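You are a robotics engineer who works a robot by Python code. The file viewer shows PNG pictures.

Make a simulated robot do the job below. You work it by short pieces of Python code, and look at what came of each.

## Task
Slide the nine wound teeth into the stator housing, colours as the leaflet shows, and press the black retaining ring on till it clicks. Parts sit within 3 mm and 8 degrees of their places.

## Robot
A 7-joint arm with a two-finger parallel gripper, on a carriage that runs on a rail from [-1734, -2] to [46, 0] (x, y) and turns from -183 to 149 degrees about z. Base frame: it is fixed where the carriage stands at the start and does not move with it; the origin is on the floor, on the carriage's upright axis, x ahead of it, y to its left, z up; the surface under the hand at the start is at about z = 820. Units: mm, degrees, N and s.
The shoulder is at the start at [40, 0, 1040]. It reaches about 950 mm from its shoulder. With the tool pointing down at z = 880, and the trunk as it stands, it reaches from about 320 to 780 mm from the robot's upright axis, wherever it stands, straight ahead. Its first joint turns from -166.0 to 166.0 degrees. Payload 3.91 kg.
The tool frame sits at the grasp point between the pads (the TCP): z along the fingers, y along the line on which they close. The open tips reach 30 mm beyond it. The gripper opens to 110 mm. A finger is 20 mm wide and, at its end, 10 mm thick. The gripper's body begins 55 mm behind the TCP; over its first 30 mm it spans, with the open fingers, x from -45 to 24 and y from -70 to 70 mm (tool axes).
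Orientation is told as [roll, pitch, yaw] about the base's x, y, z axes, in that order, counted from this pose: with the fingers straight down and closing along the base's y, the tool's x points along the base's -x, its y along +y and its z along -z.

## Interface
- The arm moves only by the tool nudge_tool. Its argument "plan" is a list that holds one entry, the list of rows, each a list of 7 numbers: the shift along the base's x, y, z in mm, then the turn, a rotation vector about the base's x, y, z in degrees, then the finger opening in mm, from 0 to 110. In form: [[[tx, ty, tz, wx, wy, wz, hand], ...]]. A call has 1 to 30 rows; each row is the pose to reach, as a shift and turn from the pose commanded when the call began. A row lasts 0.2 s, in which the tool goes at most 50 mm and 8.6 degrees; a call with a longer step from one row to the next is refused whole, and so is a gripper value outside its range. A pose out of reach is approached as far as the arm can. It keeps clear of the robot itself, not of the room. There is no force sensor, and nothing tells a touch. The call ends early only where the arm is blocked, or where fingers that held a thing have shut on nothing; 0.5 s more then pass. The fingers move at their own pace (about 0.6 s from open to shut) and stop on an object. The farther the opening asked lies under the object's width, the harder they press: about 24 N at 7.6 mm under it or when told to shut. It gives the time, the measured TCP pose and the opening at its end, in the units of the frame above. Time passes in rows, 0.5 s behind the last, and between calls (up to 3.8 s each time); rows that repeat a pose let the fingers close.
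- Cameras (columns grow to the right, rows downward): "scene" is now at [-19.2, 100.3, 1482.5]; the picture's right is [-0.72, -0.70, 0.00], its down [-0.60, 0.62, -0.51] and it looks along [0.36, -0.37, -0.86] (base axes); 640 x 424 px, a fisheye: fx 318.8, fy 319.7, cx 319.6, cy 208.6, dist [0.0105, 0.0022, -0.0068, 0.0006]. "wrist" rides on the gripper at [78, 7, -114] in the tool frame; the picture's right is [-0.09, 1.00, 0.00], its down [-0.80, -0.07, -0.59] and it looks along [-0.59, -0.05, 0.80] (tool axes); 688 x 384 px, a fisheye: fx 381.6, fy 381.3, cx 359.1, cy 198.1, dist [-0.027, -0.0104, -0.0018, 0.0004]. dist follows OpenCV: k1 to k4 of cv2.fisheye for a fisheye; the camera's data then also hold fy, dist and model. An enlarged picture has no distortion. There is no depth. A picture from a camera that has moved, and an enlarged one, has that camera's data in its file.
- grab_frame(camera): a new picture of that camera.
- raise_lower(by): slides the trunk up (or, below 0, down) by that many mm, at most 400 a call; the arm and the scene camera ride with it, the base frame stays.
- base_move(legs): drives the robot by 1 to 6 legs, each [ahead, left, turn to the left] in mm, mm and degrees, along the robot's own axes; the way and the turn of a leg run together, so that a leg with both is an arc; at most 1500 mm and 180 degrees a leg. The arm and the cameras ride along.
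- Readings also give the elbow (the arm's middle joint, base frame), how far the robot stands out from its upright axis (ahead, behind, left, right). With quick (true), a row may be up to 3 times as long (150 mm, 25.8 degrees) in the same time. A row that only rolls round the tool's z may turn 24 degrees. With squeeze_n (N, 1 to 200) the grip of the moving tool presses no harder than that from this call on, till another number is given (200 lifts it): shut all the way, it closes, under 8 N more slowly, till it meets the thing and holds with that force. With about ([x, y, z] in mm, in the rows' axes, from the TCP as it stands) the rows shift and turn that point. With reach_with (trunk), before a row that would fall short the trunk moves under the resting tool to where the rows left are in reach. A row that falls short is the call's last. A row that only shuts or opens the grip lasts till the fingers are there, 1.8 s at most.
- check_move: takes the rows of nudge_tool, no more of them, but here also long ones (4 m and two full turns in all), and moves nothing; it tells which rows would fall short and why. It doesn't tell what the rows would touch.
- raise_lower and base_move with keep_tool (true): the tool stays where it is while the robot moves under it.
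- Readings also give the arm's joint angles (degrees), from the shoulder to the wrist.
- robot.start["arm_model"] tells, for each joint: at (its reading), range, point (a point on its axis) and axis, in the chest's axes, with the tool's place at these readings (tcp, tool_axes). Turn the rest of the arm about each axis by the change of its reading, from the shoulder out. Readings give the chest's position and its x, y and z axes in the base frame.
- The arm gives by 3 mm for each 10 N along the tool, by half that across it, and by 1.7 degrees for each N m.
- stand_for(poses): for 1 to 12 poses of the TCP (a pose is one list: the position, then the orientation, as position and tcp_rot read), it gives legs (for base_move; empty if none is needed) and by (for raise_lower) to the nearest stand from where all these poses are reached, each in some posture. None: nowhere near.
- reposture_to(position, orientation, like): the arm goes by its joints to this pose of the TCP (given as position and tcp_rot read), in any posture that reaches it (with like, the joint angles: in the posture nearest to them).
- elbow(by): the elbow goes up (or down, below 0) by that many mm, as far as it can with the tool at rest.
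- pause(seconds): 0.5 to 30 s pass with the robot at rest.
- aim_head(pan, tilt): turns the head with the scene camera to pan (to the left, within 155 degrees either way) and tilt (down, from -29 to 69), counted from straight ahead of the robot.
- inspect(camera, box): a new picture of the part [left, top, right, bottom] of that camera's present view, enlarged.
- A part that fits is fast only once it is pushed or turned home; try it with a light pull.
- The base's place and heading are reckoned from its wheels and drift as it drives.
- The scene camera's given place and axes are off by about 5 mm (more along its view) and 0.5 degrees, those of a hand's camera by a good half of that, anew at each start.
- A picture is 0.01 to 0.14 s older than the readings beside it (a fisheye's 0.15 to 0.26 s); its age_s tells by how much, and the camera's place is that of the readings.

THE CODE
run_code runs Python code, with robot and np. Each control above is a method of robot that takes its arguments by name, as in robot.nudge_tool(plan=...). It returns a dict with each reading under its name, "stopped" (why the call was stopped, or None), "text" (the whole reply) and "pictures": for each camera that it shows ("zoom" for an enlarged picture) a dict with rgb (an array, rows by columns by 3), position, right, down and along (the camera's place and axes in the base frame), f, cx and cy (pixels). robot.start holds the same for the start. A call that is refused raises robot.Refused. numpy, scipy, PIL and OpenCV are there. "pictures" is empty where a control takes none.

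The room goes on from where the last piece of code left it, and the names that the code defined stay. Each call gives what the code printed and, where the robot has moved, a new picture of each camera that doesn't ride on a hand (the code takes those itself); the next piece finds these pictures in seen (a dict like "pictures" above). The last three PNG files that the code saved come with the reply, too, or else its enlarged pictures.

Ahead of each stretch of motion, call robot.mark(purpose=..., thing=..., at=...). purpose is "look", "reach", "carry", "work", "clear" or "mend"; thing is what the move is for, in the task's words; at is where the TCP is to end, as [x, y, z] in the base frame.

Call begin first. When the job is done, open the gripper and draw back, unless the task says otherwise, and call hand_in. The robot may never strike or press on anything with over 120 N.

Request:
begin()

```text
The code runs in /workdir/runs/start0.
clock: 0.0
position: [114.2, -401.5, 1182.6]
tcp_rot: [0.0, 0.0, -0.1]
grip_width: 110.2
joint angles: [26.0, 2.7, -55.6, 99.2, 2.3, 79.2, -82.0]
elbow: [63.0, -43.7, 1419.9]
trunk travel left (down, up): [-485.0, 105.0]
robot x, y, heading: [0.5, -0.0, 0.3]
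stands out: [256.0, 1945.0, 228.0, 472.0]
chest position: [1.0, 0.2, 1039.8]
chest axes: [[1.0, 0.0, 0.0], [0.0, 1.0, 0.0], [0.0, 0.0, 1.0]]
head pan, tilt: [-45.8, 59.3]
at 0 s; pictures: scene
```

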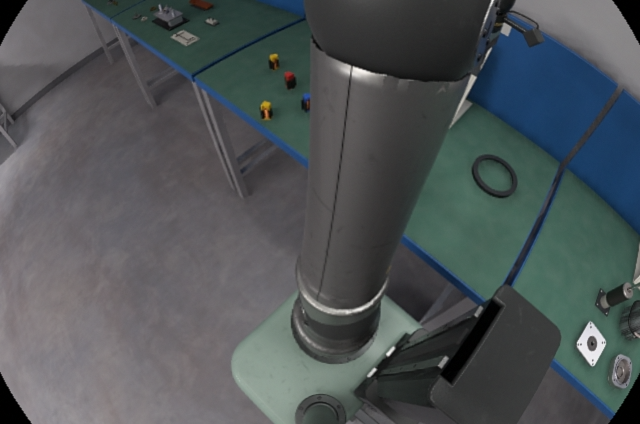

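```python
import json
from PIL import Image
print({k:v for k,v in robot.start.items() if k not in('pictures',)})
r=robot.grab_frame(camera='wrist')
p=r['pictures']['wrist']
print({k:v for k,v in p.items() if k!='rgb'})
print(r['text'])
Image.fromarray(p['rgb']).resize((1376,768),Image.LANCZOS).save('w.png')
```

```text
{'stopped': None, 'text': 'clock: 0.0\nposition: [114.2, -401.5, 1182.6]\ntcp_rot: [0.0, 0.0, -0.1]\ngrip_width: 110.2\njoint angles: [26.0, 2.7, -55.6, 99.2, 2.3, 79.2, -82.0]\nelbow: [63.0, -43.7, 1419.9]\ntrunk travel left (down, up): [-485.0, 105.0]\nrobot x, y, heading: [0.5, -0.0, 0.3]\nstands out: [256.0, 1945.0, 228.0, 472.0]\nchest position: [1.0, 0.2, 1039.8]\nchest axes: [[1.0, 0.0, 0.0], [0.0, 1.0, 0.0], [0.0, 0.0, 1.0]]\nhead pan, tilt: [-45.8, 59.3]', 'clock': 0.0, 'position': [114.2, -401.5, 1182.6], 'tcp_rot': [0.0, 0.0, -0.1], 'grip_width': 110.2, 'joint angles': [26.0, 2.7, -55.6, 99.2, 2.3, 79.2, -82.0], 'elbow': [63.0, -43.7, 1419.9], 'trunk travel left (down, up)': [-485.0, 105.0], 'robot x, y, heading': [0.5, -0.0, 0.3], 'stands out': [256.0, 1945.0, 228.0, 472.0], 'chest position': [1.0, 0.2, 1039.8], 'chest axes': [[1.0, 0.0, 0.0], [0.0, 1.0, 0.0], [0.0, 0.0, 1.0]], 'head pan, tilt': [-45.8, 59.3], 'arm_model': {'at': [26.02, 2.71, -55.55, 99.25, 2.27, 79.18, -81.98], 'range': [[-164.0, 164.0], [-84.0, 118.0], [-147.0, 147.0], [2.0, 147.0], [-164.0, 164.0], [-115.0, 115.0], [-172.0, 172.0]], 'point': [[40.0, 0.0, -160.0], [40.0, 0.0, 0.0], [44.8, -2.4, 113.9], [61.6, -45.3, 378.6], [79.9, -164.1, 394.1], [113.5, -402.2, 348.4], [113.5, -402.3, 278.4]], 'axis': [[0.0, 0.0, -1.0], [0.4387, 0.8986, 0.0], [0.0424, -0.0207, 0.9989], [0.9884, 0.1469, -0.0389], [0.1372, -0.9728, -0.1869], [0.9902, 0.1397, 0.0], [0.0001, -0.0008, -1.0]], 'slides':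 [False, False, False, False, False, False, False], 'tcp': [113.5, -402.4, 143.4], 'tool_axes': [[-1.0, -0.0001, -0.0001], [-0.0001, 1.0, -0.0008], [0.0001, -0.0008, -1.0]]}}
{'position': array([  36.1, -395.2, 1298.6]), 'right': array([ 0.0891,  0.996 , -0.0021]), 'down': array([ 0.8005, -0.0704,  0.5951]), 'along': array([ 0.5927, -0.0547, -0.8036]), 'f': 381.6, 'cx': 359.1, 'cy': 198.1, 'fy': 381.3, 'dist': array([-0.027 , -0.0104, -0.0018,  0.0004]), 'model': 'fisheye', 'age_s': 0.204}
taken
at 0 s; pictures: w.png
```

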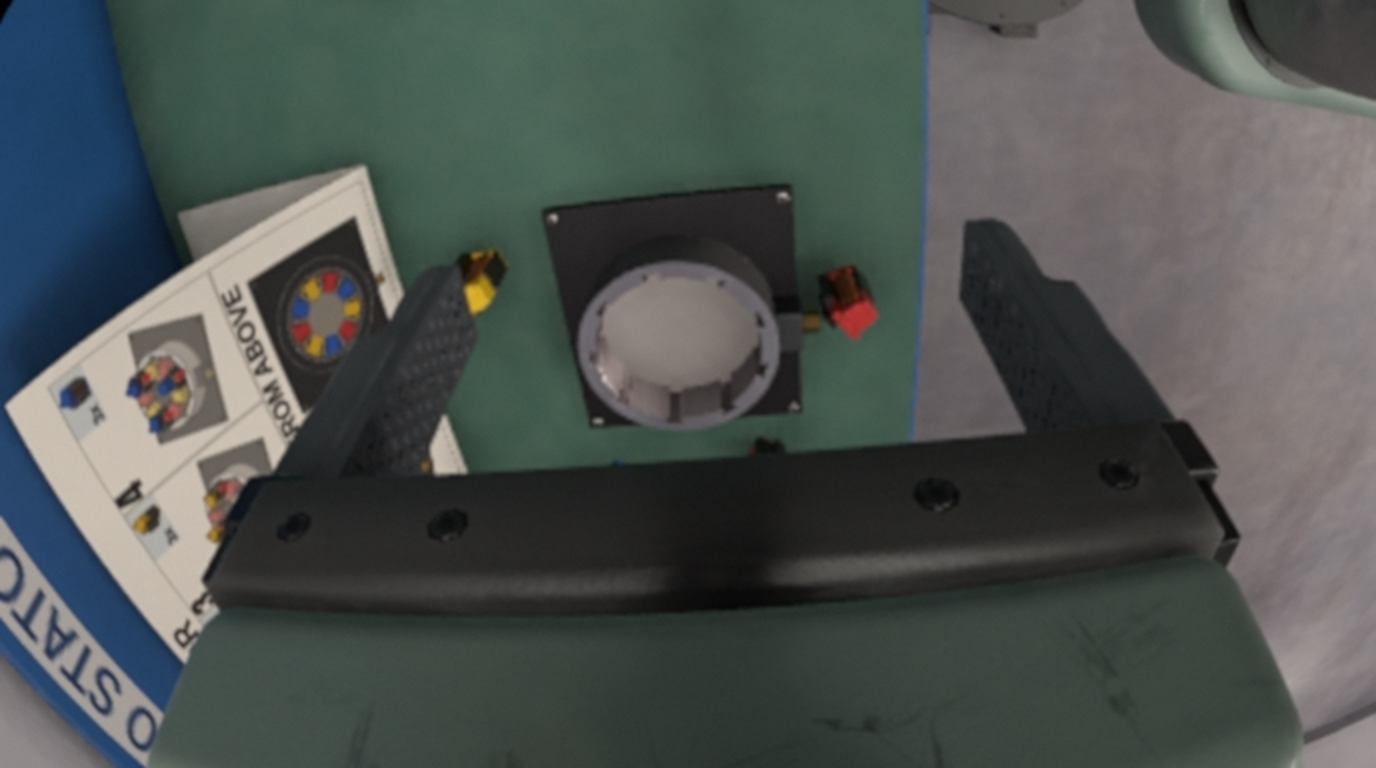

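```python
def zoom(cam,box,name=None):
    r=robot.inspect(camera=cam,box=box)
    p=r['pictures']['zoom']
    if name: Image.fromarray(p['rgb']).save(name)
    return p
z1=zoom('wrist',[105,90,225,220],'z1.png')
z2=zoom('wrist',[0,120,170,340],'z2.png')
z3=zoom('wrist',[260,80,450,240],'z3.png')
print({k:v for k,v in z3.items() if k!='rgb'}, z3['rgb'].shape)
w0=p
```

```text
{'position': array([  36.1, -395.2, 1298.6]), 'right': array([ 0.0891,  0.996 , -0.0021]), 'down': array([ 0.8005, -0.0704,  0.5951]), 'along': array([ 0.5927, -0.0547, -0.8036]), 'f': 1301.8, 'cx': 359.3, 'cy': 484.6, 'age_s': 0.204} (688, 688, 3)
at 0 s; pictures: z1.png, z2.png, z3.png
```

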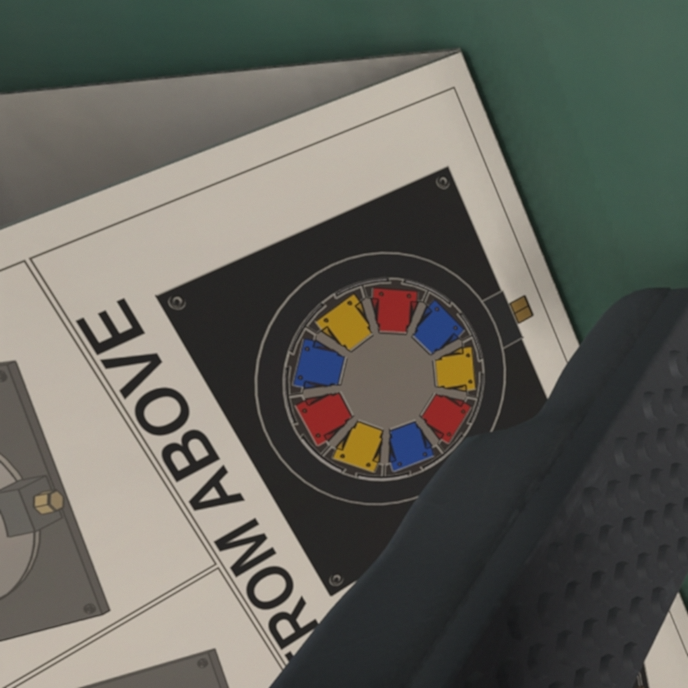

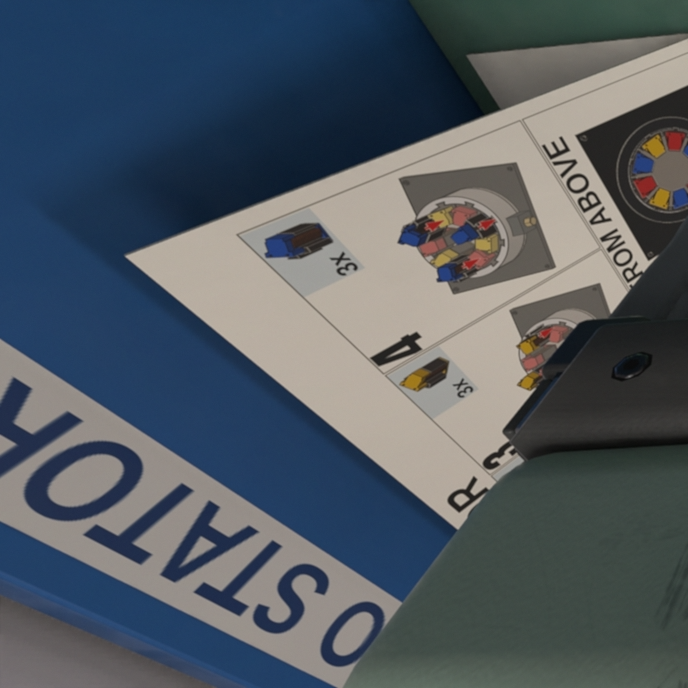

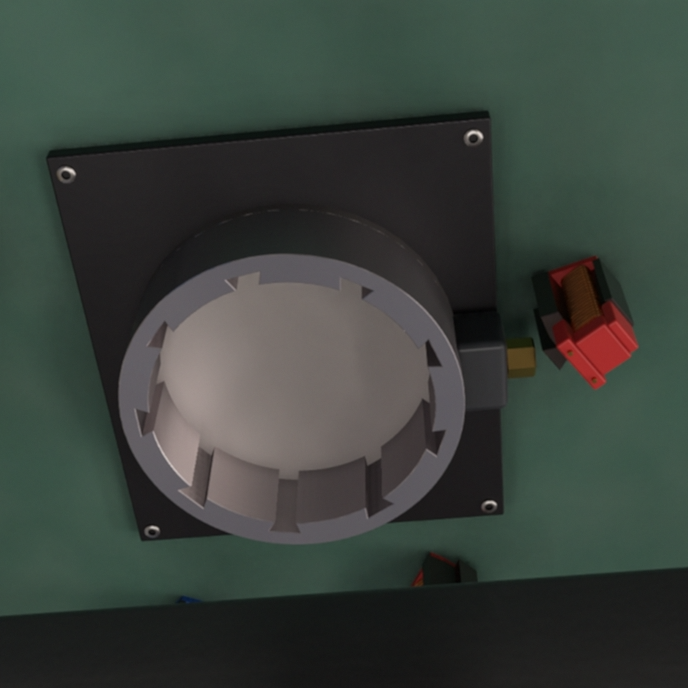

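```python
z4=zoom('wrist',[395,120,455,180],'z1.png')
z5=zoom('scene',[245,45,325,125],'z2.png')
z6=zoom('scene',[455,140,535,215],'z3.png')
print({k:v for k,v in z5.items() if k!='rgb'}, z5['rgb'].shape)
```

```text
{'position': array([ -19.2,  100.3, 1482.5]), 'right': array([-0.7172, -0.6969,  0.    ]), 'down': array([-0.5993,  0.6167, -0.5105]), 'along': array([ 0.3558, -0.3661, -0.8599]), 'f': 2109.7, 'cx': 576.2, 'cy': 1204.4, 'age_s': 0.225} (640, 640, 3)
at 0 s; pictures: z1.png, z2.png, z3.png
```

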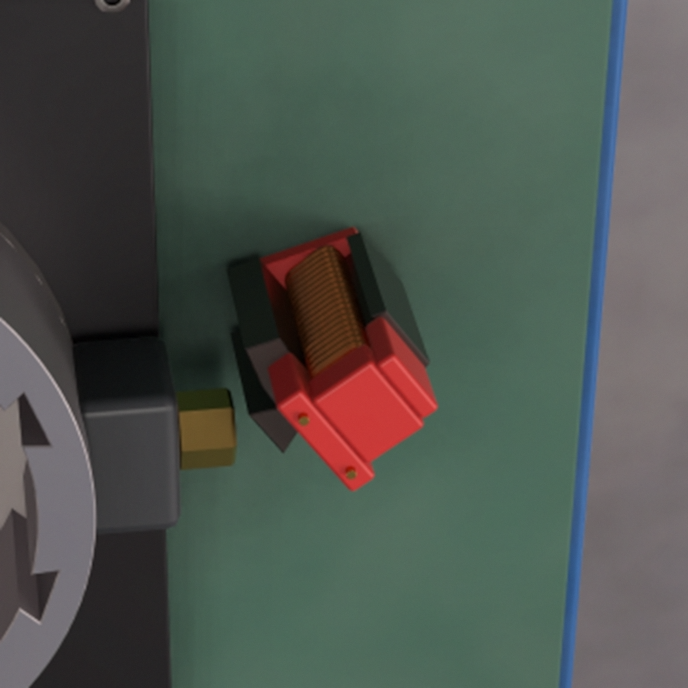

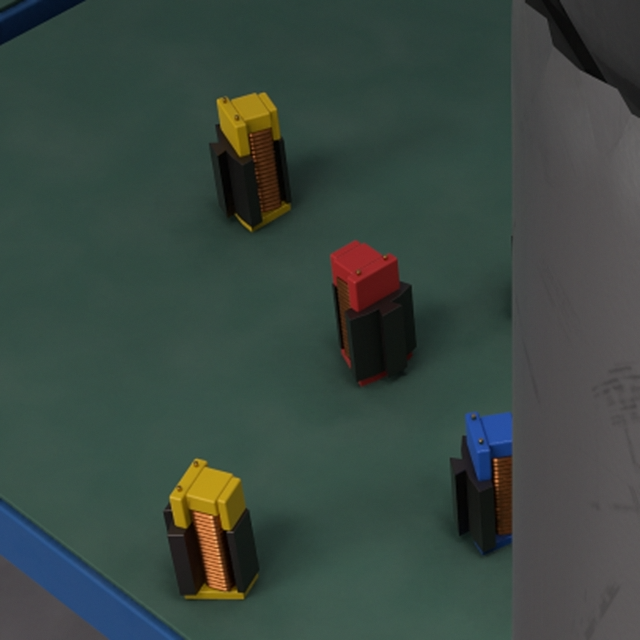

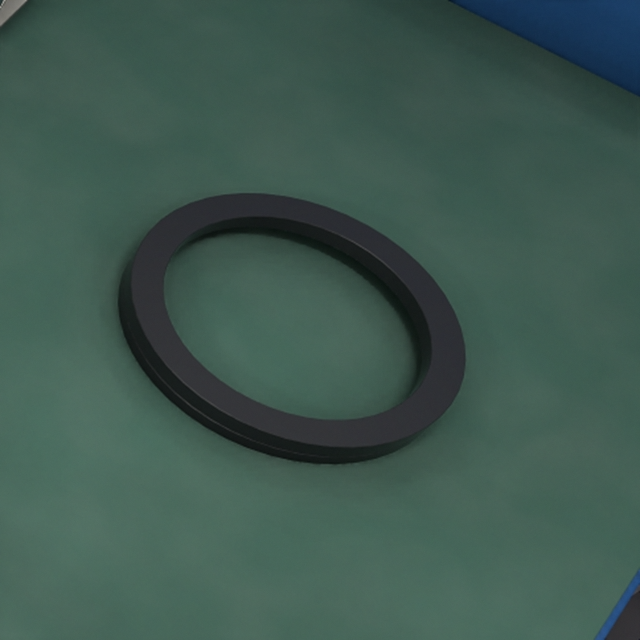

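```python
import cv2
from scipy.spatial.transform import Rotation as Rot
from scipy.optimize import least_squares
np.set_printoptions(precision=2,suppress=True,linewidth=150)
def ray(p,u,v):
    if p.get('model')=='fisheye':
        K=np.array([[p['f'],0,p['cx']],[0,p['fy'],p['cy']],[0,0,1.]])
        x,y=cv2.fisheye.undistortPoints(np.array([[[u,v]]],float),K,np.array(p['dist'],float)).ravel()
    else:
        x,y=(u-p['cx'])/p['f'],(v-p['cy'])/p['f']
    d=x*np.array(p['right'])+y*np.array(p['down'])+np.array(p['along'])
    return d/np.linalg.norm(d)
def onz(p,u,v,z):
    d=ray(p,u,v);o=np.array(p['position'])
    return o+d*(z-o[2])/d[2]
def proj(p,P):
    P=np.atleast_2d(np.array(P,float))-p['position']
    c=np.stack([P@p['right'],P@p['down'],P@p['along']],1)
    x=c[:,0]/c[:,2];y=c[:,1]/c[:,2]
    if p.get('model')=='fisheye':
        r=np.hypot(c[:,0],c[:,1]);th=np.arctan2(r,c[:,2]);k=p['dist']
        td=th*(1+k[0]*th**2+k[1]*th**4+k[2]*th**6+k[3]*th**8)
        return np.stack([p['f']*td*c[:,0]/r+p['cx'],p['fy']*td*c[:,1]/r+p['cy']],1)
    return np.stack([p['f']*x+p['cx'],p['f']*y+p['cy']],1)
print('plate',[onz(z3,*q,826) for q in [(48,157),(490,119),(504,514),(141,540)]])
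for z in (860,870,880):
    print(z,'rim',[onz(z3,*q,z) for q in [(119,400),(465,400),(290,254),(295,544)]])
print('floor',[onz(z3,*q,830) for q in [(160,375),(430,375),(290,478)]])
print('red',onz(z4,310,250,820))
print('teeth',[onz(z5,*q,820) for q in [(258,208),(380,365),(215,580),(495,535)]])
print('ring',[onz(z6,*q,830) for q in [(130,290),(465,360),(250,193),(340,447)]])
print('leaflet',[onz(w0,*q,820) for q in [(182,83),(90,107),(233,236)]])
print('edge',[onz(w0,*q,820) for q in [(463,10),(457,220)]])
print('back',[onz(w0,*q,820) for q in [(55,5),(85,115)]])
```

```text
plate [array([ 219.59, -531.67,  826.  ]), array([ 219.52, -363.53,  826.  ]), array([ 407.22, -362.66,  826.  ]), array([ 407.79, -531.72,  826.  ])]
860 rim [array([ 309.21, -517.1 ,  860.  ]), array([ 321.36, -379.19,  860.  ]), array([ 251.4 , -441.16,  860.  ]), array([ 389.1 , -455.71,  860.  ])]
870 rim [array([ 302.98, -514.32,  870.  ]), array([ 314.85, -379.56,  870.  ]), array([ 246.49, -440.12,  870.  ]), array([ 381.05, -454.33,  870.  ])]
880 rim [array([ 296.76, -511.54,  880.  ]), array([ 308.35, -379.92,  880.  ]), array([ 241.58, -439.07,  880.  ]), array([ 373.  , -452.95,  880.  ])]
floor [array([ 317.06, -505.71,  830.  ]), array([ 327.06, -392.28,  830.  ]), array([ 375.36, -457.58,  830.  ])]
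red [ 287.05 -331.08  820.  ]
teeth [array([ 780.58, -490.96,  820.  ]), array([ 647.5 , -451.12,  820.  ]), array([ 593.91, -300.96,  820.  ]), array([ 525.25, -407.5 ,  820.  ])]
ring [array([  30.13, -570.84,  830.  ]), array([ -98.74, -640.28,  830.  ]), array([  18.5 , -664.28,  830.  ]), array([ -79.9 , -556.39,  830.  ])]
leaflet [array([ 166.04, -658.39,  820.  ]), array([ 167.01, -847.28,  820.  ]), array([ 452.75, -657.5 ,  820.  ])]
edge [array([ 108.43, -272.09,  820.  ]), array([ 448.87, -268.71,  820.  ])]
back [array([ -23.87, -864.56,  820.  ]), array([ 178.17, -865.68,  820.  ])]
at 0 s; pictures: none, as the robot has not moved
```

```python
s0=robot.start['pictures']['scene']
for z in (800,860):
    print(z,[onz(s0,*q,z) for q in [(232,365),(297,295),(385,298),(420,325),(280,420)]])
print(robot.stand_for(poses=[[780,-491,900,0,0,0],[313,-447,900,0,0,0]]))
print(robot.stand_for(poses=[[647,-451,900,0,0,0],[313,-447,900,0,0,0],[-35,-605,860,0,0,0]]))
za=zoom('wrist',[440,0,688,120],'z1.png')
zb=zoom('scene',[160,0,400,200],'z2.png')
zc=zoom('wrist',[215,110,275,170],'z3.png')
```

```text
800 [array([129.82, 210.64, 800.  ]), array([145.59,   1.88, 800.  ]), array([  -0.06, -126.7 ,  800.  ]), array([ -99.41, -131.67,  800.  ]), array([-22.32, 217.41, 800.  ])]
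860 [array([116.72, 200.94, 860.  ]), array([131.1 ,  10.53, 860.  ]), array([  -1.74, -106.74,  860.  ]), array([ -92.36, -111.28,  860.  ]), array([-22.05, 207.12, 860.  ])]
{'stopped': None, 'text': 'legs: None\nby: None', 'legs': None, 'by': None, 'pictures': {}}
{'stopped': None, 'text': 'legs: None\nby: None', 'legs': None, 'by': None, 'pictures': {}}
at 0 s; pictures: scene, z1.png, z2.png, z3.png
```

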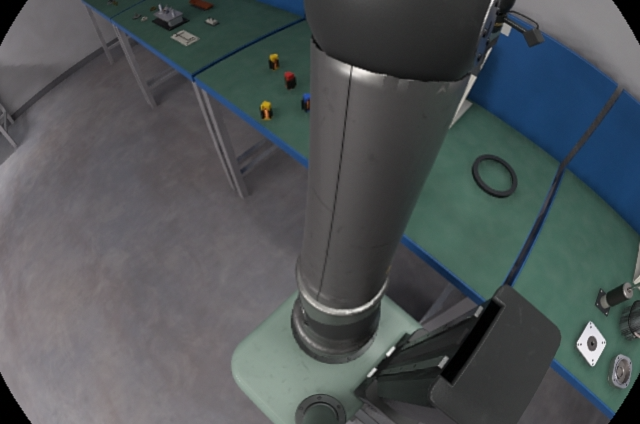

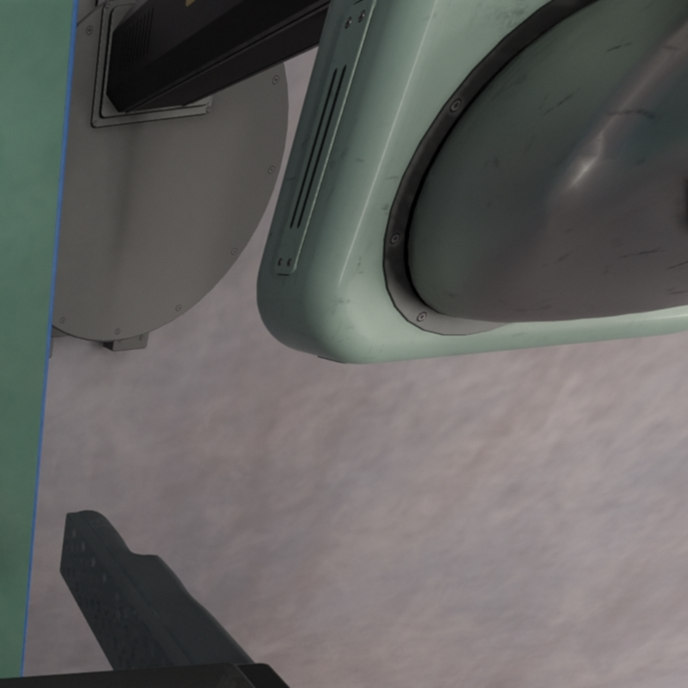

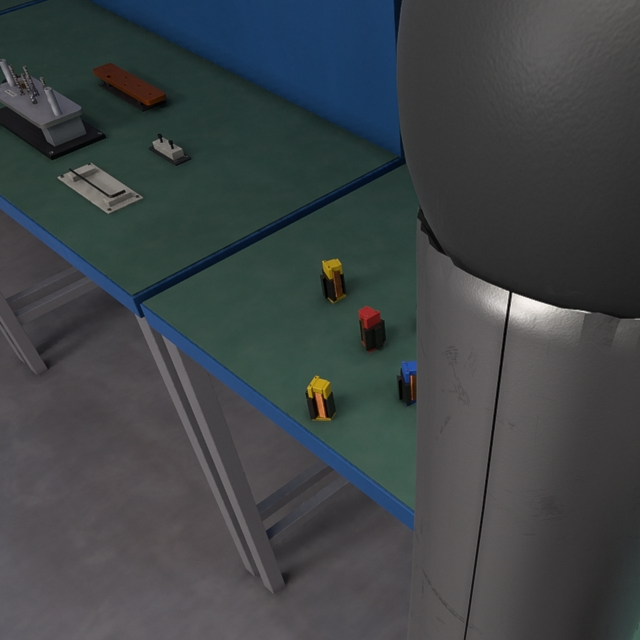

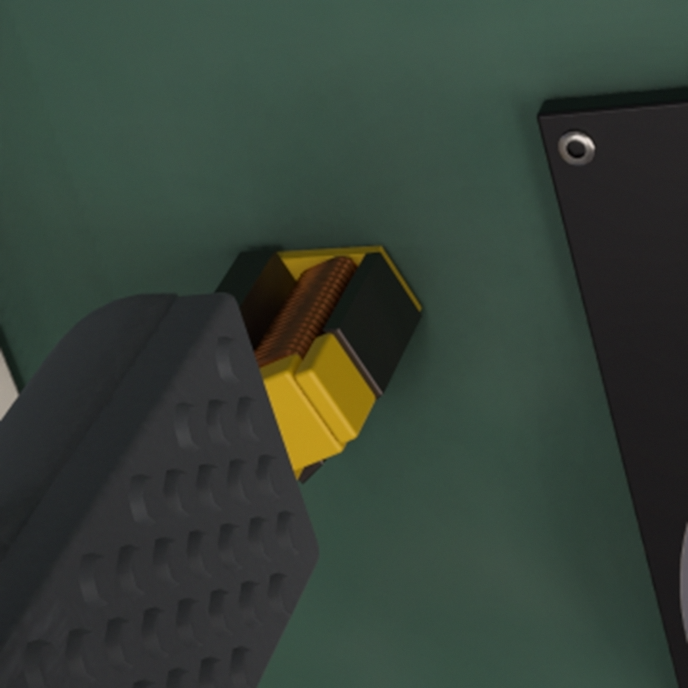

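```python
for P in ([647,-451,900,0,0,0],[647,-451,930,0,0,90],[594,-301,900,0,0,0],[780,-491,900,-20,-30,0],[760,-480,900,-25,-35,0],[-35,-605,860,0,0,0]):
    print(P,robot.stand_for(poses=[P])['text'].replace('\n',' '))
cur=np.array(robot.start['position'])
for P in ([594,-301,900],[620,-420,900],[647,-451,900]):
    print(robot.check_move(plan=[[list(np.array(P)-cur)+[0,0,0,110]]])['text'])
```

```text
[647, -451, 900, 0, 0, 0] legs: None by: None
[647, -451, 930, 0, 0, 90] legs: None by: None
[594, -301, 900, 0, 0, 0] legs: [[50.0, 0.0, 0.0]] by: 0.0
[780, -491, 900, -20, -30, 0] legs: None by: None
[760, -480, 900, -25, -35, 0] legs: [[50.0, 0.0, 0.0]] by: 0.0
[-35, -605, 860, 0, 0, 0] legs: [] by: 0.0
every row is in reach
every row is in reach
would fall short: row 1 (row 1: the arm is stretched; short by 20.0 mm and 0.0 degrees; no clear posture reaches the last pose from here; it does with the tool turned by [0.0, -30.0, 0.0] degrees about the base axes; with reach_with the robot looks for a place from which the rows are in reach)
at 0 s; pictures: scene
```

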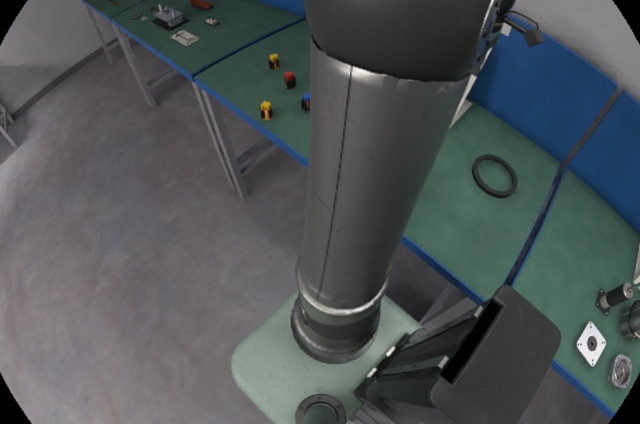

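```python
robot.mark(purpose='reach',thing='wound teeth',at=[114,-401,1183])
r=robot.base_move(legs=[[45,0,0],[0,0,-60]],keep_tool=True)
print(r['text'])
r=robot.aim_head(pan=-5,tilt=48)
print(r['text'])
```

```text
clock: 10.2
position: [105.8, -403.6, 1183.0]
tcp_rot: [-0.2, 0.1, -1.0]
grip_width: 110.2
joint angles: [-1.8, -4.6, -22.5, 105.5, -1.9, 78.5, -80.3]
elbow: [53.7, -47.2, 1422.9]
trunk travel left (down, up): [-485.0, 105.0]
robot x, y, heading: [47.0, -0.2, -61.2]
stands out: [449.0, 1062.0, 241.0, 1799.0]
chest position: [44.6, 0.4, 1040.0]
chest axes: [[0.483, -0.8756, -0.0001], [0.8756, 0.483, 0.0], [0.0, 0.0, 1.0]]
head pan, tilt: [-45.8, 59.3]
clock: 11.7
position: [105.6, -403.6, 1183.0]
tcp_rot: [-0.2, 0.1, -1.1]
grip_width: 110.2
joint angles: [-1.8, -4.6, -22.5, 105.5, -1.9, 78.5, -80.3]
elbow: [53.7, -47.2, 1422.9]
trunk travel left (down, up): [-485.0, 105.0]
robot x, y, heading: [47.0, -0.2, -61.2]
stands out: [449.0, 1062.0, 243.0, 1799.0]
chest position: [44.6, 0.4, 1040.0]
chest axes: [[0.483, -0.8756, 0.0], [0.8756, 0.483, 0.0], [0.0, 0.0, 1.0]]
head pan, tilt: [-5.0, 48.0]
at 12 s; pictures: scene
```

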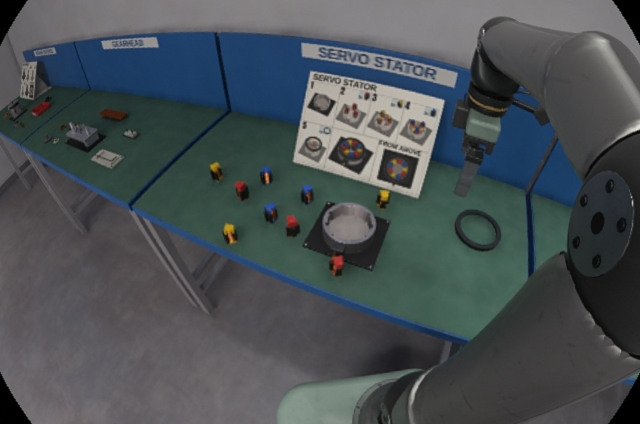

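```python
s1=seen['scene']
print({k:v for k,v in s1.items() if k!='rgb'})
zl=zoom('scene',[290,60,450,205],'z1.png')
zl2=zoom('scene',[368,135,428,195],'z2.png')
zt=zoom('scene',[200,140,330,260],'z3.png')
```

```text
{'position': array([ 176.3,   57.2, 1497.4]), 'right': array([-0.91, -0.41,  0.  ]), 'down': array([-0.3 ,  0.68, -0.67]), 'along': array([ 0.27, -0.61, -0.74]), 'f': 318.8, 'cx': 319.6, 'cy': 208.6, 'fy': 319.7, 'dist': array([ 0.01,  0.  , -0.01,  0.  ]), 'model': 'fisheye', 'age_s': 0.23}
at 12 s; pictures: z1.png, z2.png, z3.png
```

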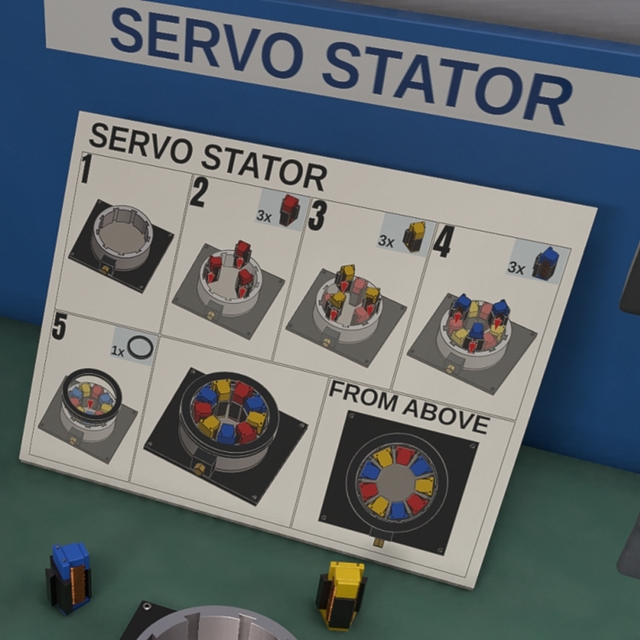

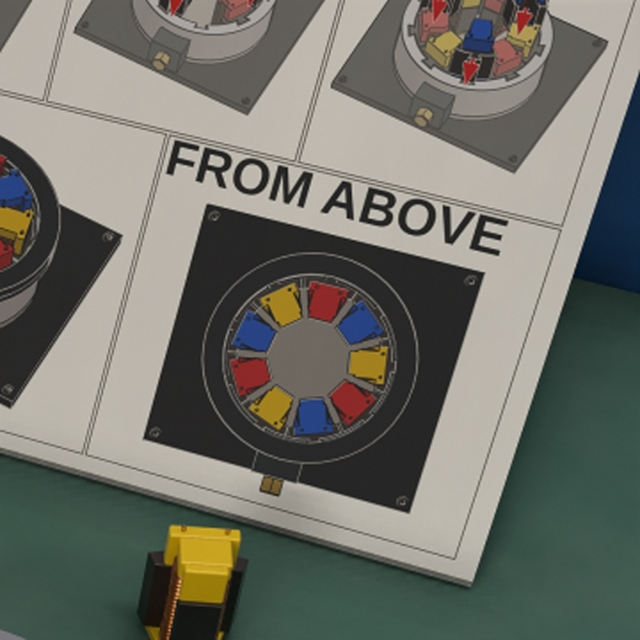

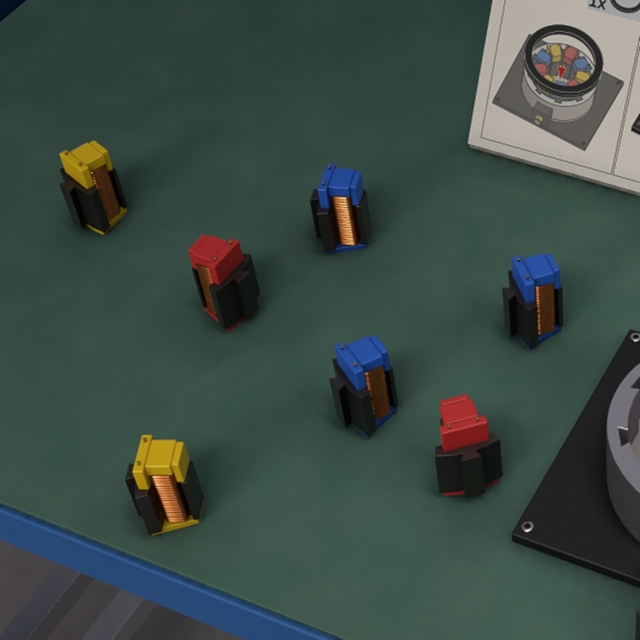

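```python
state={'r':r}
def zoom_at(cam,P,half,name=None,full=None):
    if full is None: full=robot.grab_frame(camera=cam)['pictures'][cam]
    u,v=proj(full,P)[0]
    H,W=full['rgb'].shape[:2]
    u=min(max(u,half),W-half);v=min(max(v,half),H-half)
    p=zoom(cam,[int(round(u-half)),int(round(v-half)),int(round(u+half)),int(round(v+half))],name)
    p['cam']=cam;p['tcp']=np.array(state['r']['position']);p['rot']=np.array(state['r']['tcp_rot'])
    return p
hs=zoom_at('scene',[308,-452,850],45,'z1.png')
hw=zoom_at('wrist',[308,-452,860],62,'z2.png')
r1s=zoom_at('scene',[290,-338,850],18,'z3.png')
for p in(hs,hw,r1s):print(p['f'],p['cx'],p['cy'],p['position'])
```

```text
2200.5 88.3 188.1 [ 176.3   57.2 1497.4]
2053.2 440.6 468.6 [  27.3 -395.4 1297.5]
2387.5 141.2 -101.0 [ 176.3   57.2 1497.4]
at 12 s; pictures: z1.png, z2.png, z3.png
```

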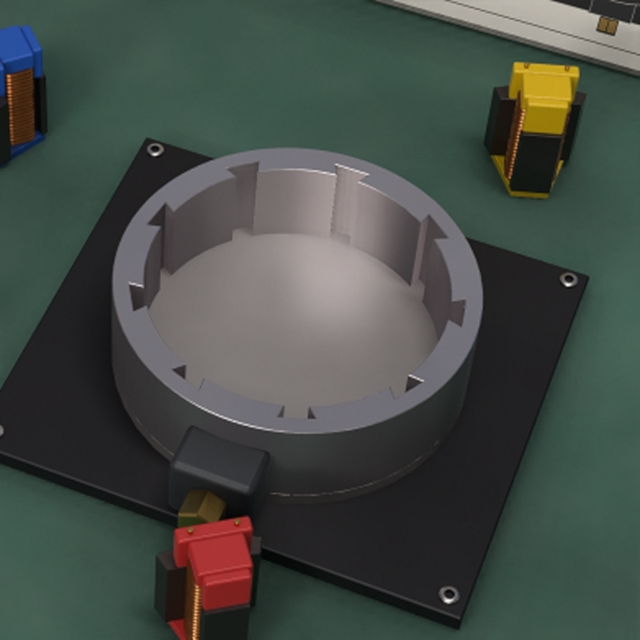

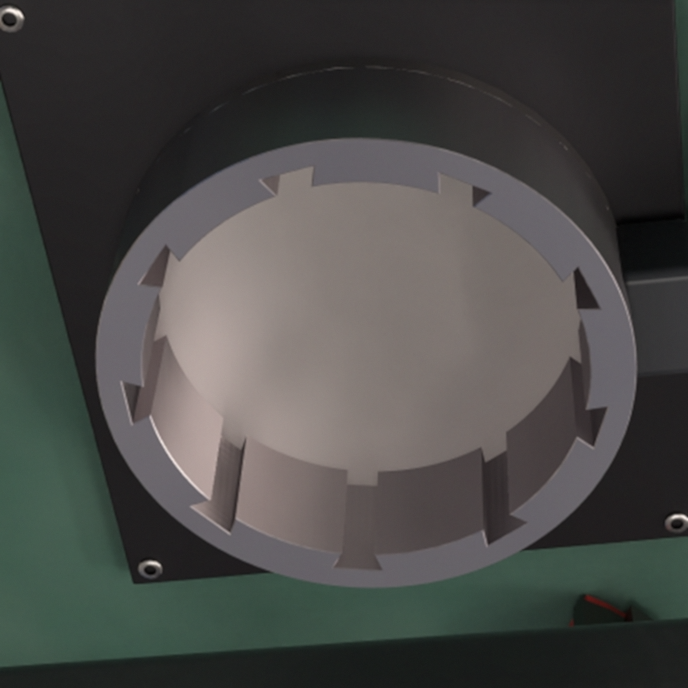

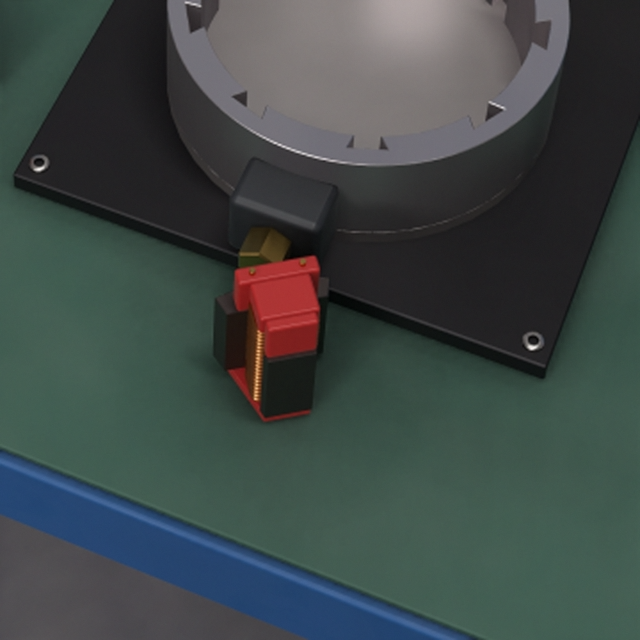

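```python
from scipy.ndimage import map_coordinates, gaussian_filter
def imgf(p):
    if 'g' not in p: p['g']=gaussian_filter(p['rgb'].astype(float),(0.8,0.8,0))
    return p['g']
def find_edges(p,P,T,R=5,thr=2.0,cam=None):
    """P pts, T tangents (3D). returns idx, target px, normal, strength"""
    c=cam or p
    uv=proj(c,P);uv2=proj(c,P+0.1*T);t=uv2-uv;t/=np.linalg.norm(t,axis=1)[:,None]+1e-12
    n=np.stack([-t[:,1],t[:,0]],1);g=imgf(p);H,W=g.shape[:2]
    s=np.arange(-R-1,R+1.01,0.5)
    prof=0
    for k in(-2,-1,0,1,2):
        q=uv[:,None,:]+s[None,:,None]*n[:,None,:]+k*t[:,None,:]
        prof=prof+np.stack([map_coordinates(g[...,ch],[q[...,1],q[...,0]],order=1,mode='nearest') for ch in range(3)],-1)/5
    d=np.linalg.norm(prof[:,2:]-prof[:,:-2],axis=2);ss=s[1:-1]
    ispk=np.zeros_like(d,bool);ispk[:,1:-1]=(d[:,1:-1]>=d[:,:-2])&(d[:,1:-1]>=d[:,2:])
    sc=np.where(ispk&(d>thr),np.sqrt(d)*np.exp(-0.5*(ss/(0.7*R))**2),0)
    j=np.clip(sc.argmax(1),1,len(ss)-2);i=np.arange(len(P))
    a,b,cc=d[i,j-1],d[i,j],d[i,j+1]
    off=ss[j]+0.5*np.clip(0.5*(a-cc)/(a-2*b+cc-1e-9),-1,1)
    ok=(sc.max(1)>0)&(uv[:,0]>R+2)&(uv[:,0]<W-R-3)&(uv[:,1]>R+2)&(uv[:,1]<H-R-3)
    return ok,uv+off[:,None]*n,n,b
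def Rz(a): return Rot.from_euler('z',a,degrees=True).as_matrix()
def seg(A,B,n,m=0.15):
    A=np.array(A,float);B=np.array(B,float);s=np.linspace(m,1-m,n)[:,None]
    return A+(B-A)*s,np.tile((B-A)/np.linalg.norm(B-A),(n,1))
def housing_pts(sh):
    Ro,Ri,Rb,a,b=sh[:5];Ps=[];Ts=[]
    th=np.radians(np.arange(0,360,2.5));Ps.append(np.stack([Ro*np.cos(th),Ro*np.sin(th),0*th],1));Ts.append(np.stack([-np.sin(th),np.cos(th),0*th],1))
    rn=np.sqrt(Ri**2-a**2)
    for k in range(9):
        R=Rz(270+40*k)
        th=np.radians(np.linspace(7,33,10))
        L=[(np.stack([Ri*np.cos(th),Ri*np.sin(th),0*th],1),np.stack([-np.sin(th),np.cos(th),0*th],1)),
           seg([Rb,-b,0],[Rb,b,0],6),seg([rn,a,0],[Rb,b,0],3,.25),seg([rn,-a,0],[Rb,-b,0],3,.25)]
        for P,T in L: Ps.append(P@R.T);Ts.append(T@R.T)
    return np.vstack(Ps),np.vstack(Ts)
def overlay(p,P,name,cam=None,sc=2,col=(0,255,0),extra=None):
    im=cv2.resize(p['rgb'],None,fx=sc,fy=sc,interpolation=cv2.INTER_CUBIC)
    for PP,c in [(P,col)]+(extra or []):
        if len(PP)==0: continue
        for u,v in proj(cam or p,PP):
            if abs(u)<5000 and abs(v)<5000: cv2.circle(im,(int(round((u+.5)*sc-.5)),int(round((v+.5)*sc-.5))),1,c,-1)
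    if name: Image.fromarray(im).save(name)
    return im
pk=[(260,179),(314,167),(439,173),(491,191),(579,266),(600,308),(607,407),(595,446),(526,521),(489,546),(382,569),(335,568),(230,534),(192,507),(133,424),(121,381),(138,285),(166,244)]
Q=np.array([onz(hw,*q,865) for q in pk]);c=Q.mean(0);M=(Q[::2]+Q[1::2])/2-c
print(c,np.linalg.norm(M,axis=1),np.degrees(np.arctan2(M[:,1],M[:,0])),np.linalg.norm(Q[::2]-Q[1::2],axis=1))
def fit_h(p,x0,z):
    x=np.array(x0,float)
    def W(x):
        P,T=housing_pts(x[3:]);R=Rz(x[2]);return P@R.T+[x[0],x[1],z],T@R.T
    for R_ in(10,6,4,3,3):
        P,T=W(x);ok,tg,n,st=find_edges(p,P,T,R_)
        f=lambda x:((proj(p,W(x)[0][ok])-tg[ok])*n[ok]).sum(1)
        s=least_squares(f,x,loss='soft_l1',f_scale=0.5);x=s.x
    print(x,ok.sum(),np.median(abs(s.fun)));return x,W(x)[0]
xh,P=fit_h(hw,[c[0],c[1],-1,68,57,63,4.5,7],865);overlay(hw,P,'z1.png')
cs=np.mean([onz(hs,*q,865) for q in[(112,280),(482,297)]],0)
xs,P=fit_h(hs,[cs[0],cs[1],-1,*xh[3:]],865);overlay(hs,P,'z2.png')
```

```text
[ 314.77 -447.76  865.  ] [61.63 61.89 61.96 61.76 61.48 61.69 62.09 61.9  61.78] [-169.56  150.43  110.5    70.61   30.5    -9.41  -49.33  -89.53 -129.34] [13.33 13.26 13.29 12.57 12.98 12.77 13.18 13.49 14.  ]
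[ 314.57 -447.87    0.47   68.42   56.6    61.68    4.27    6.61] 342 0.2924340716122205
[ 317.28 -452.57    0.4    68.84   57.21   62.31    4.37    6.94] 342 0.31346222757017617
at 12 s; pictures: z1.png, z2.png
```

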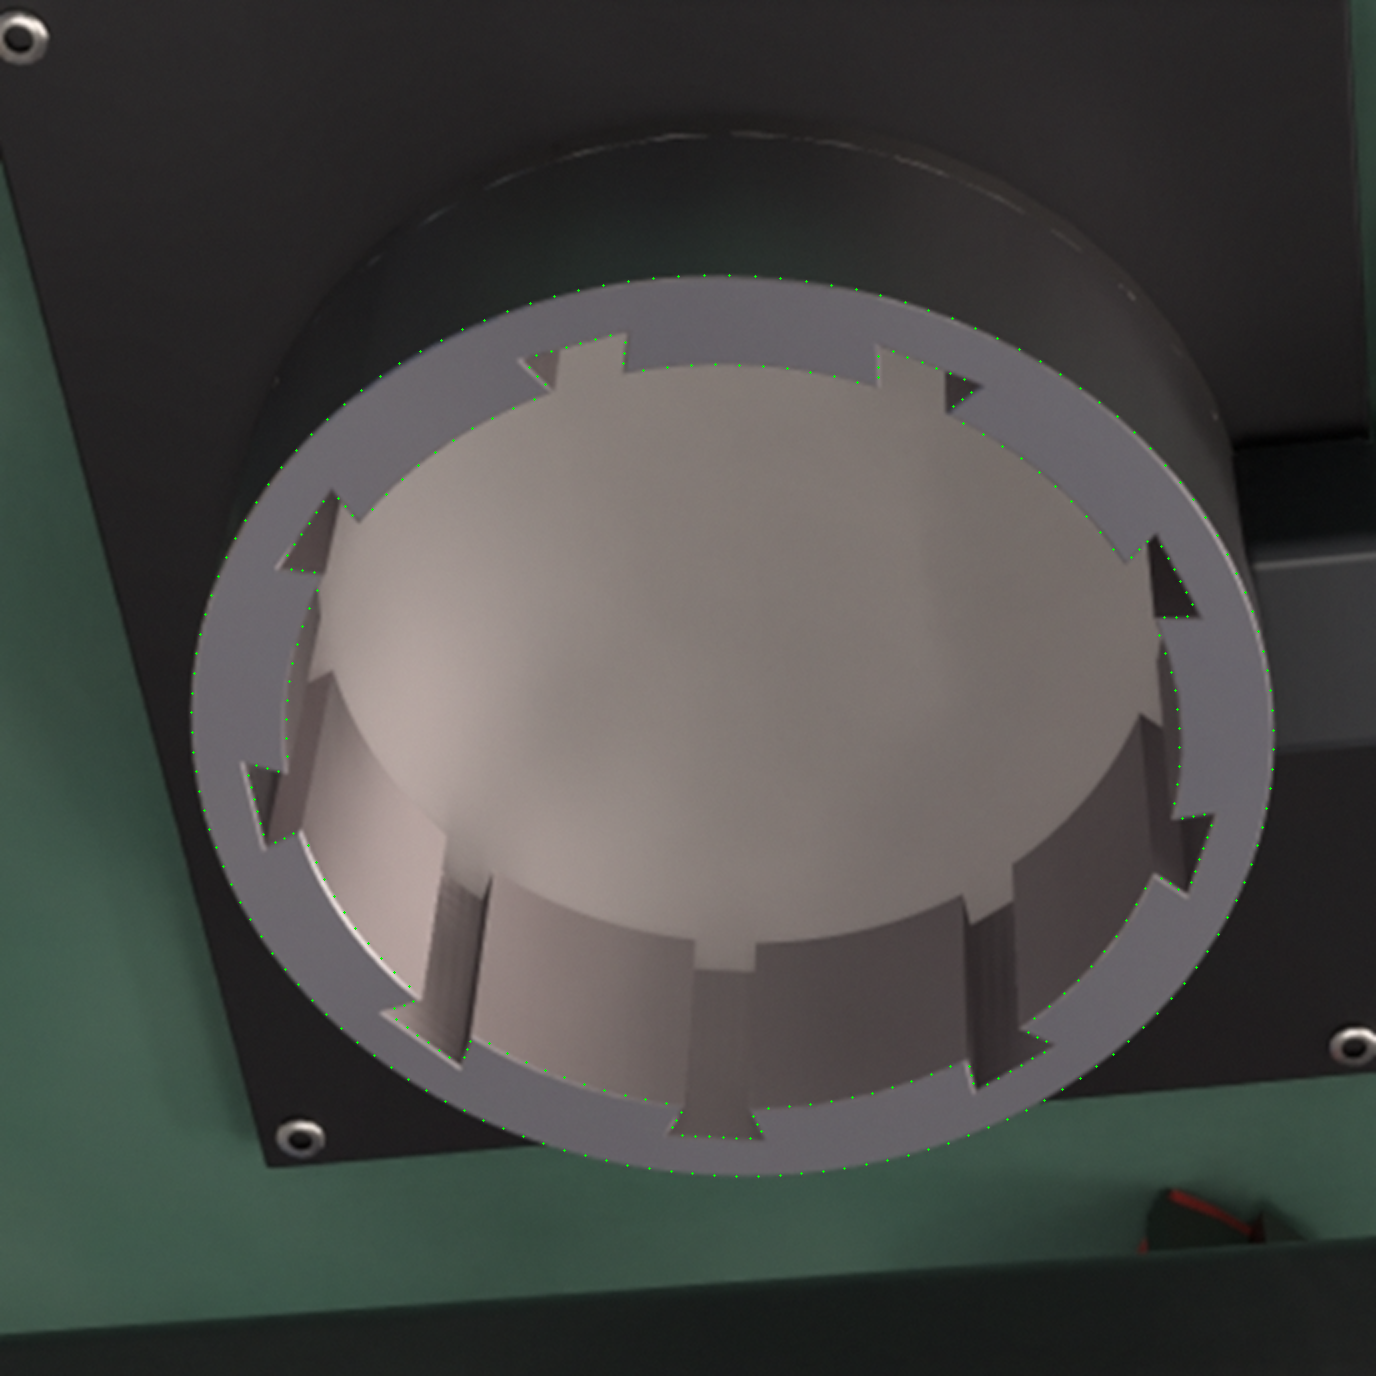

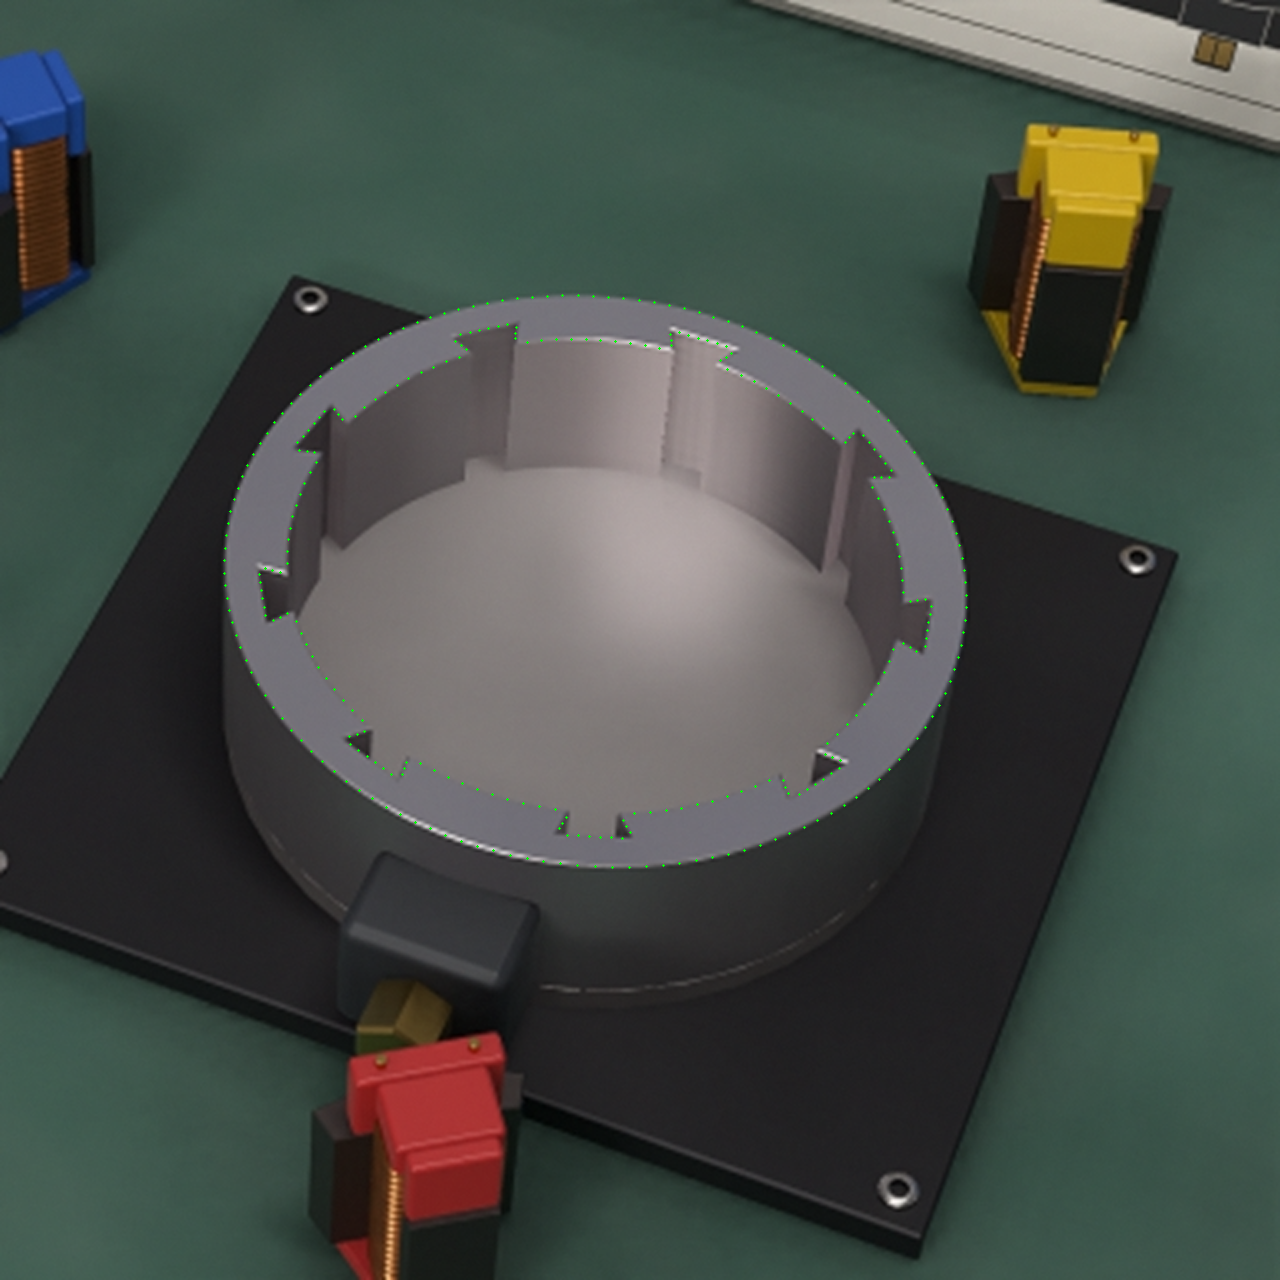

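```python
base_px={'Y3':(100,213),'R3':(230,308),'B3':(343,235),'B1':(533,325),'B2':(368,412),'R2':(466,478),'Y2':(172,512)}
T0={k:onz(zt,*q,820) for k,q in base_px.items()}
T0['R1']=onz(r1s,277,385,820);T0['Y1']=onz(hs,527,170,820)
print(T0)
full=robot.grab_frame(camera='scene')['pictures']['scene']
ZS={k:zoom_at('scene',P+[0,0,28],15,full=full) for k,P in T0.items()}
def crop(p,P,h,sc):
    u,v=proj(p,P)[0].round().astype(int)
    im=np.pad(p['rgb'],((h,h),(h,h),(0,0)))[v:v+2*h,u:u+2*h]
    return cv2.resize(im,None,fx=sc,fy=sc,interpolation=cv2.INTER_CUBIC)
def gam(im,g=0.6): return (255*(im/255.)**g).astype(np.uint8)
ks=['R1','R2','R3','Y1','Y2','Y3','B1','B2','B3']
ims=[gam(crop(ZS[k],T0[k]+[0,0,28],100,2.3),.7) for k in ks]
Image.fromarray(np.vstack([np.hstack(ims[i:i+3]) for i in(0,3,6)])).save('z1.png')
r1w=zoom_at('wrist',T0['R1']+[0,0,28],15)
y1w=zoom_at('wrist',T0['Y1']+[0,0,28],15)
Image.fromarray(gam(cv2.resize(r1w['rgb'][170:520,170:520],None,fx=4,fy=4,interpolation=cv2.INTER_CUBIC))).save('z2.png')
fL=zoom('wrist',[140,120,260,240]);fR=zoom('wrist',[465,100,585,220])
Image.fromarray(gam(np.hstack([fL['rgb'],fR['rgb']]))).save('z3.png')
print(r1w['f'])
```

```text
{'Y3': array([ 783.91, -491.88,  820.  ]), 'R3': array([ 653.46, -451.43,  820.  ]), 'B3': array([ 622.09, -539.73,  820.  ]), 'B1': array([ 470.34, -516.22,  820.  ]), 'B2': array([ 529.84, -411.33,  820.  ]), 'R2': array([ 453.49, -390.77,  820.  ]), 'Y2': array([ 594.36, -301.91,  820.  ]), 'R1': array([ 298.12, -325.95,  820.  ]), 'Y1': array([ 260.39, -584.87,  820.  ])}
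2566.5
at 12 s; pictures: z1.png, z2.png, z3.png
```

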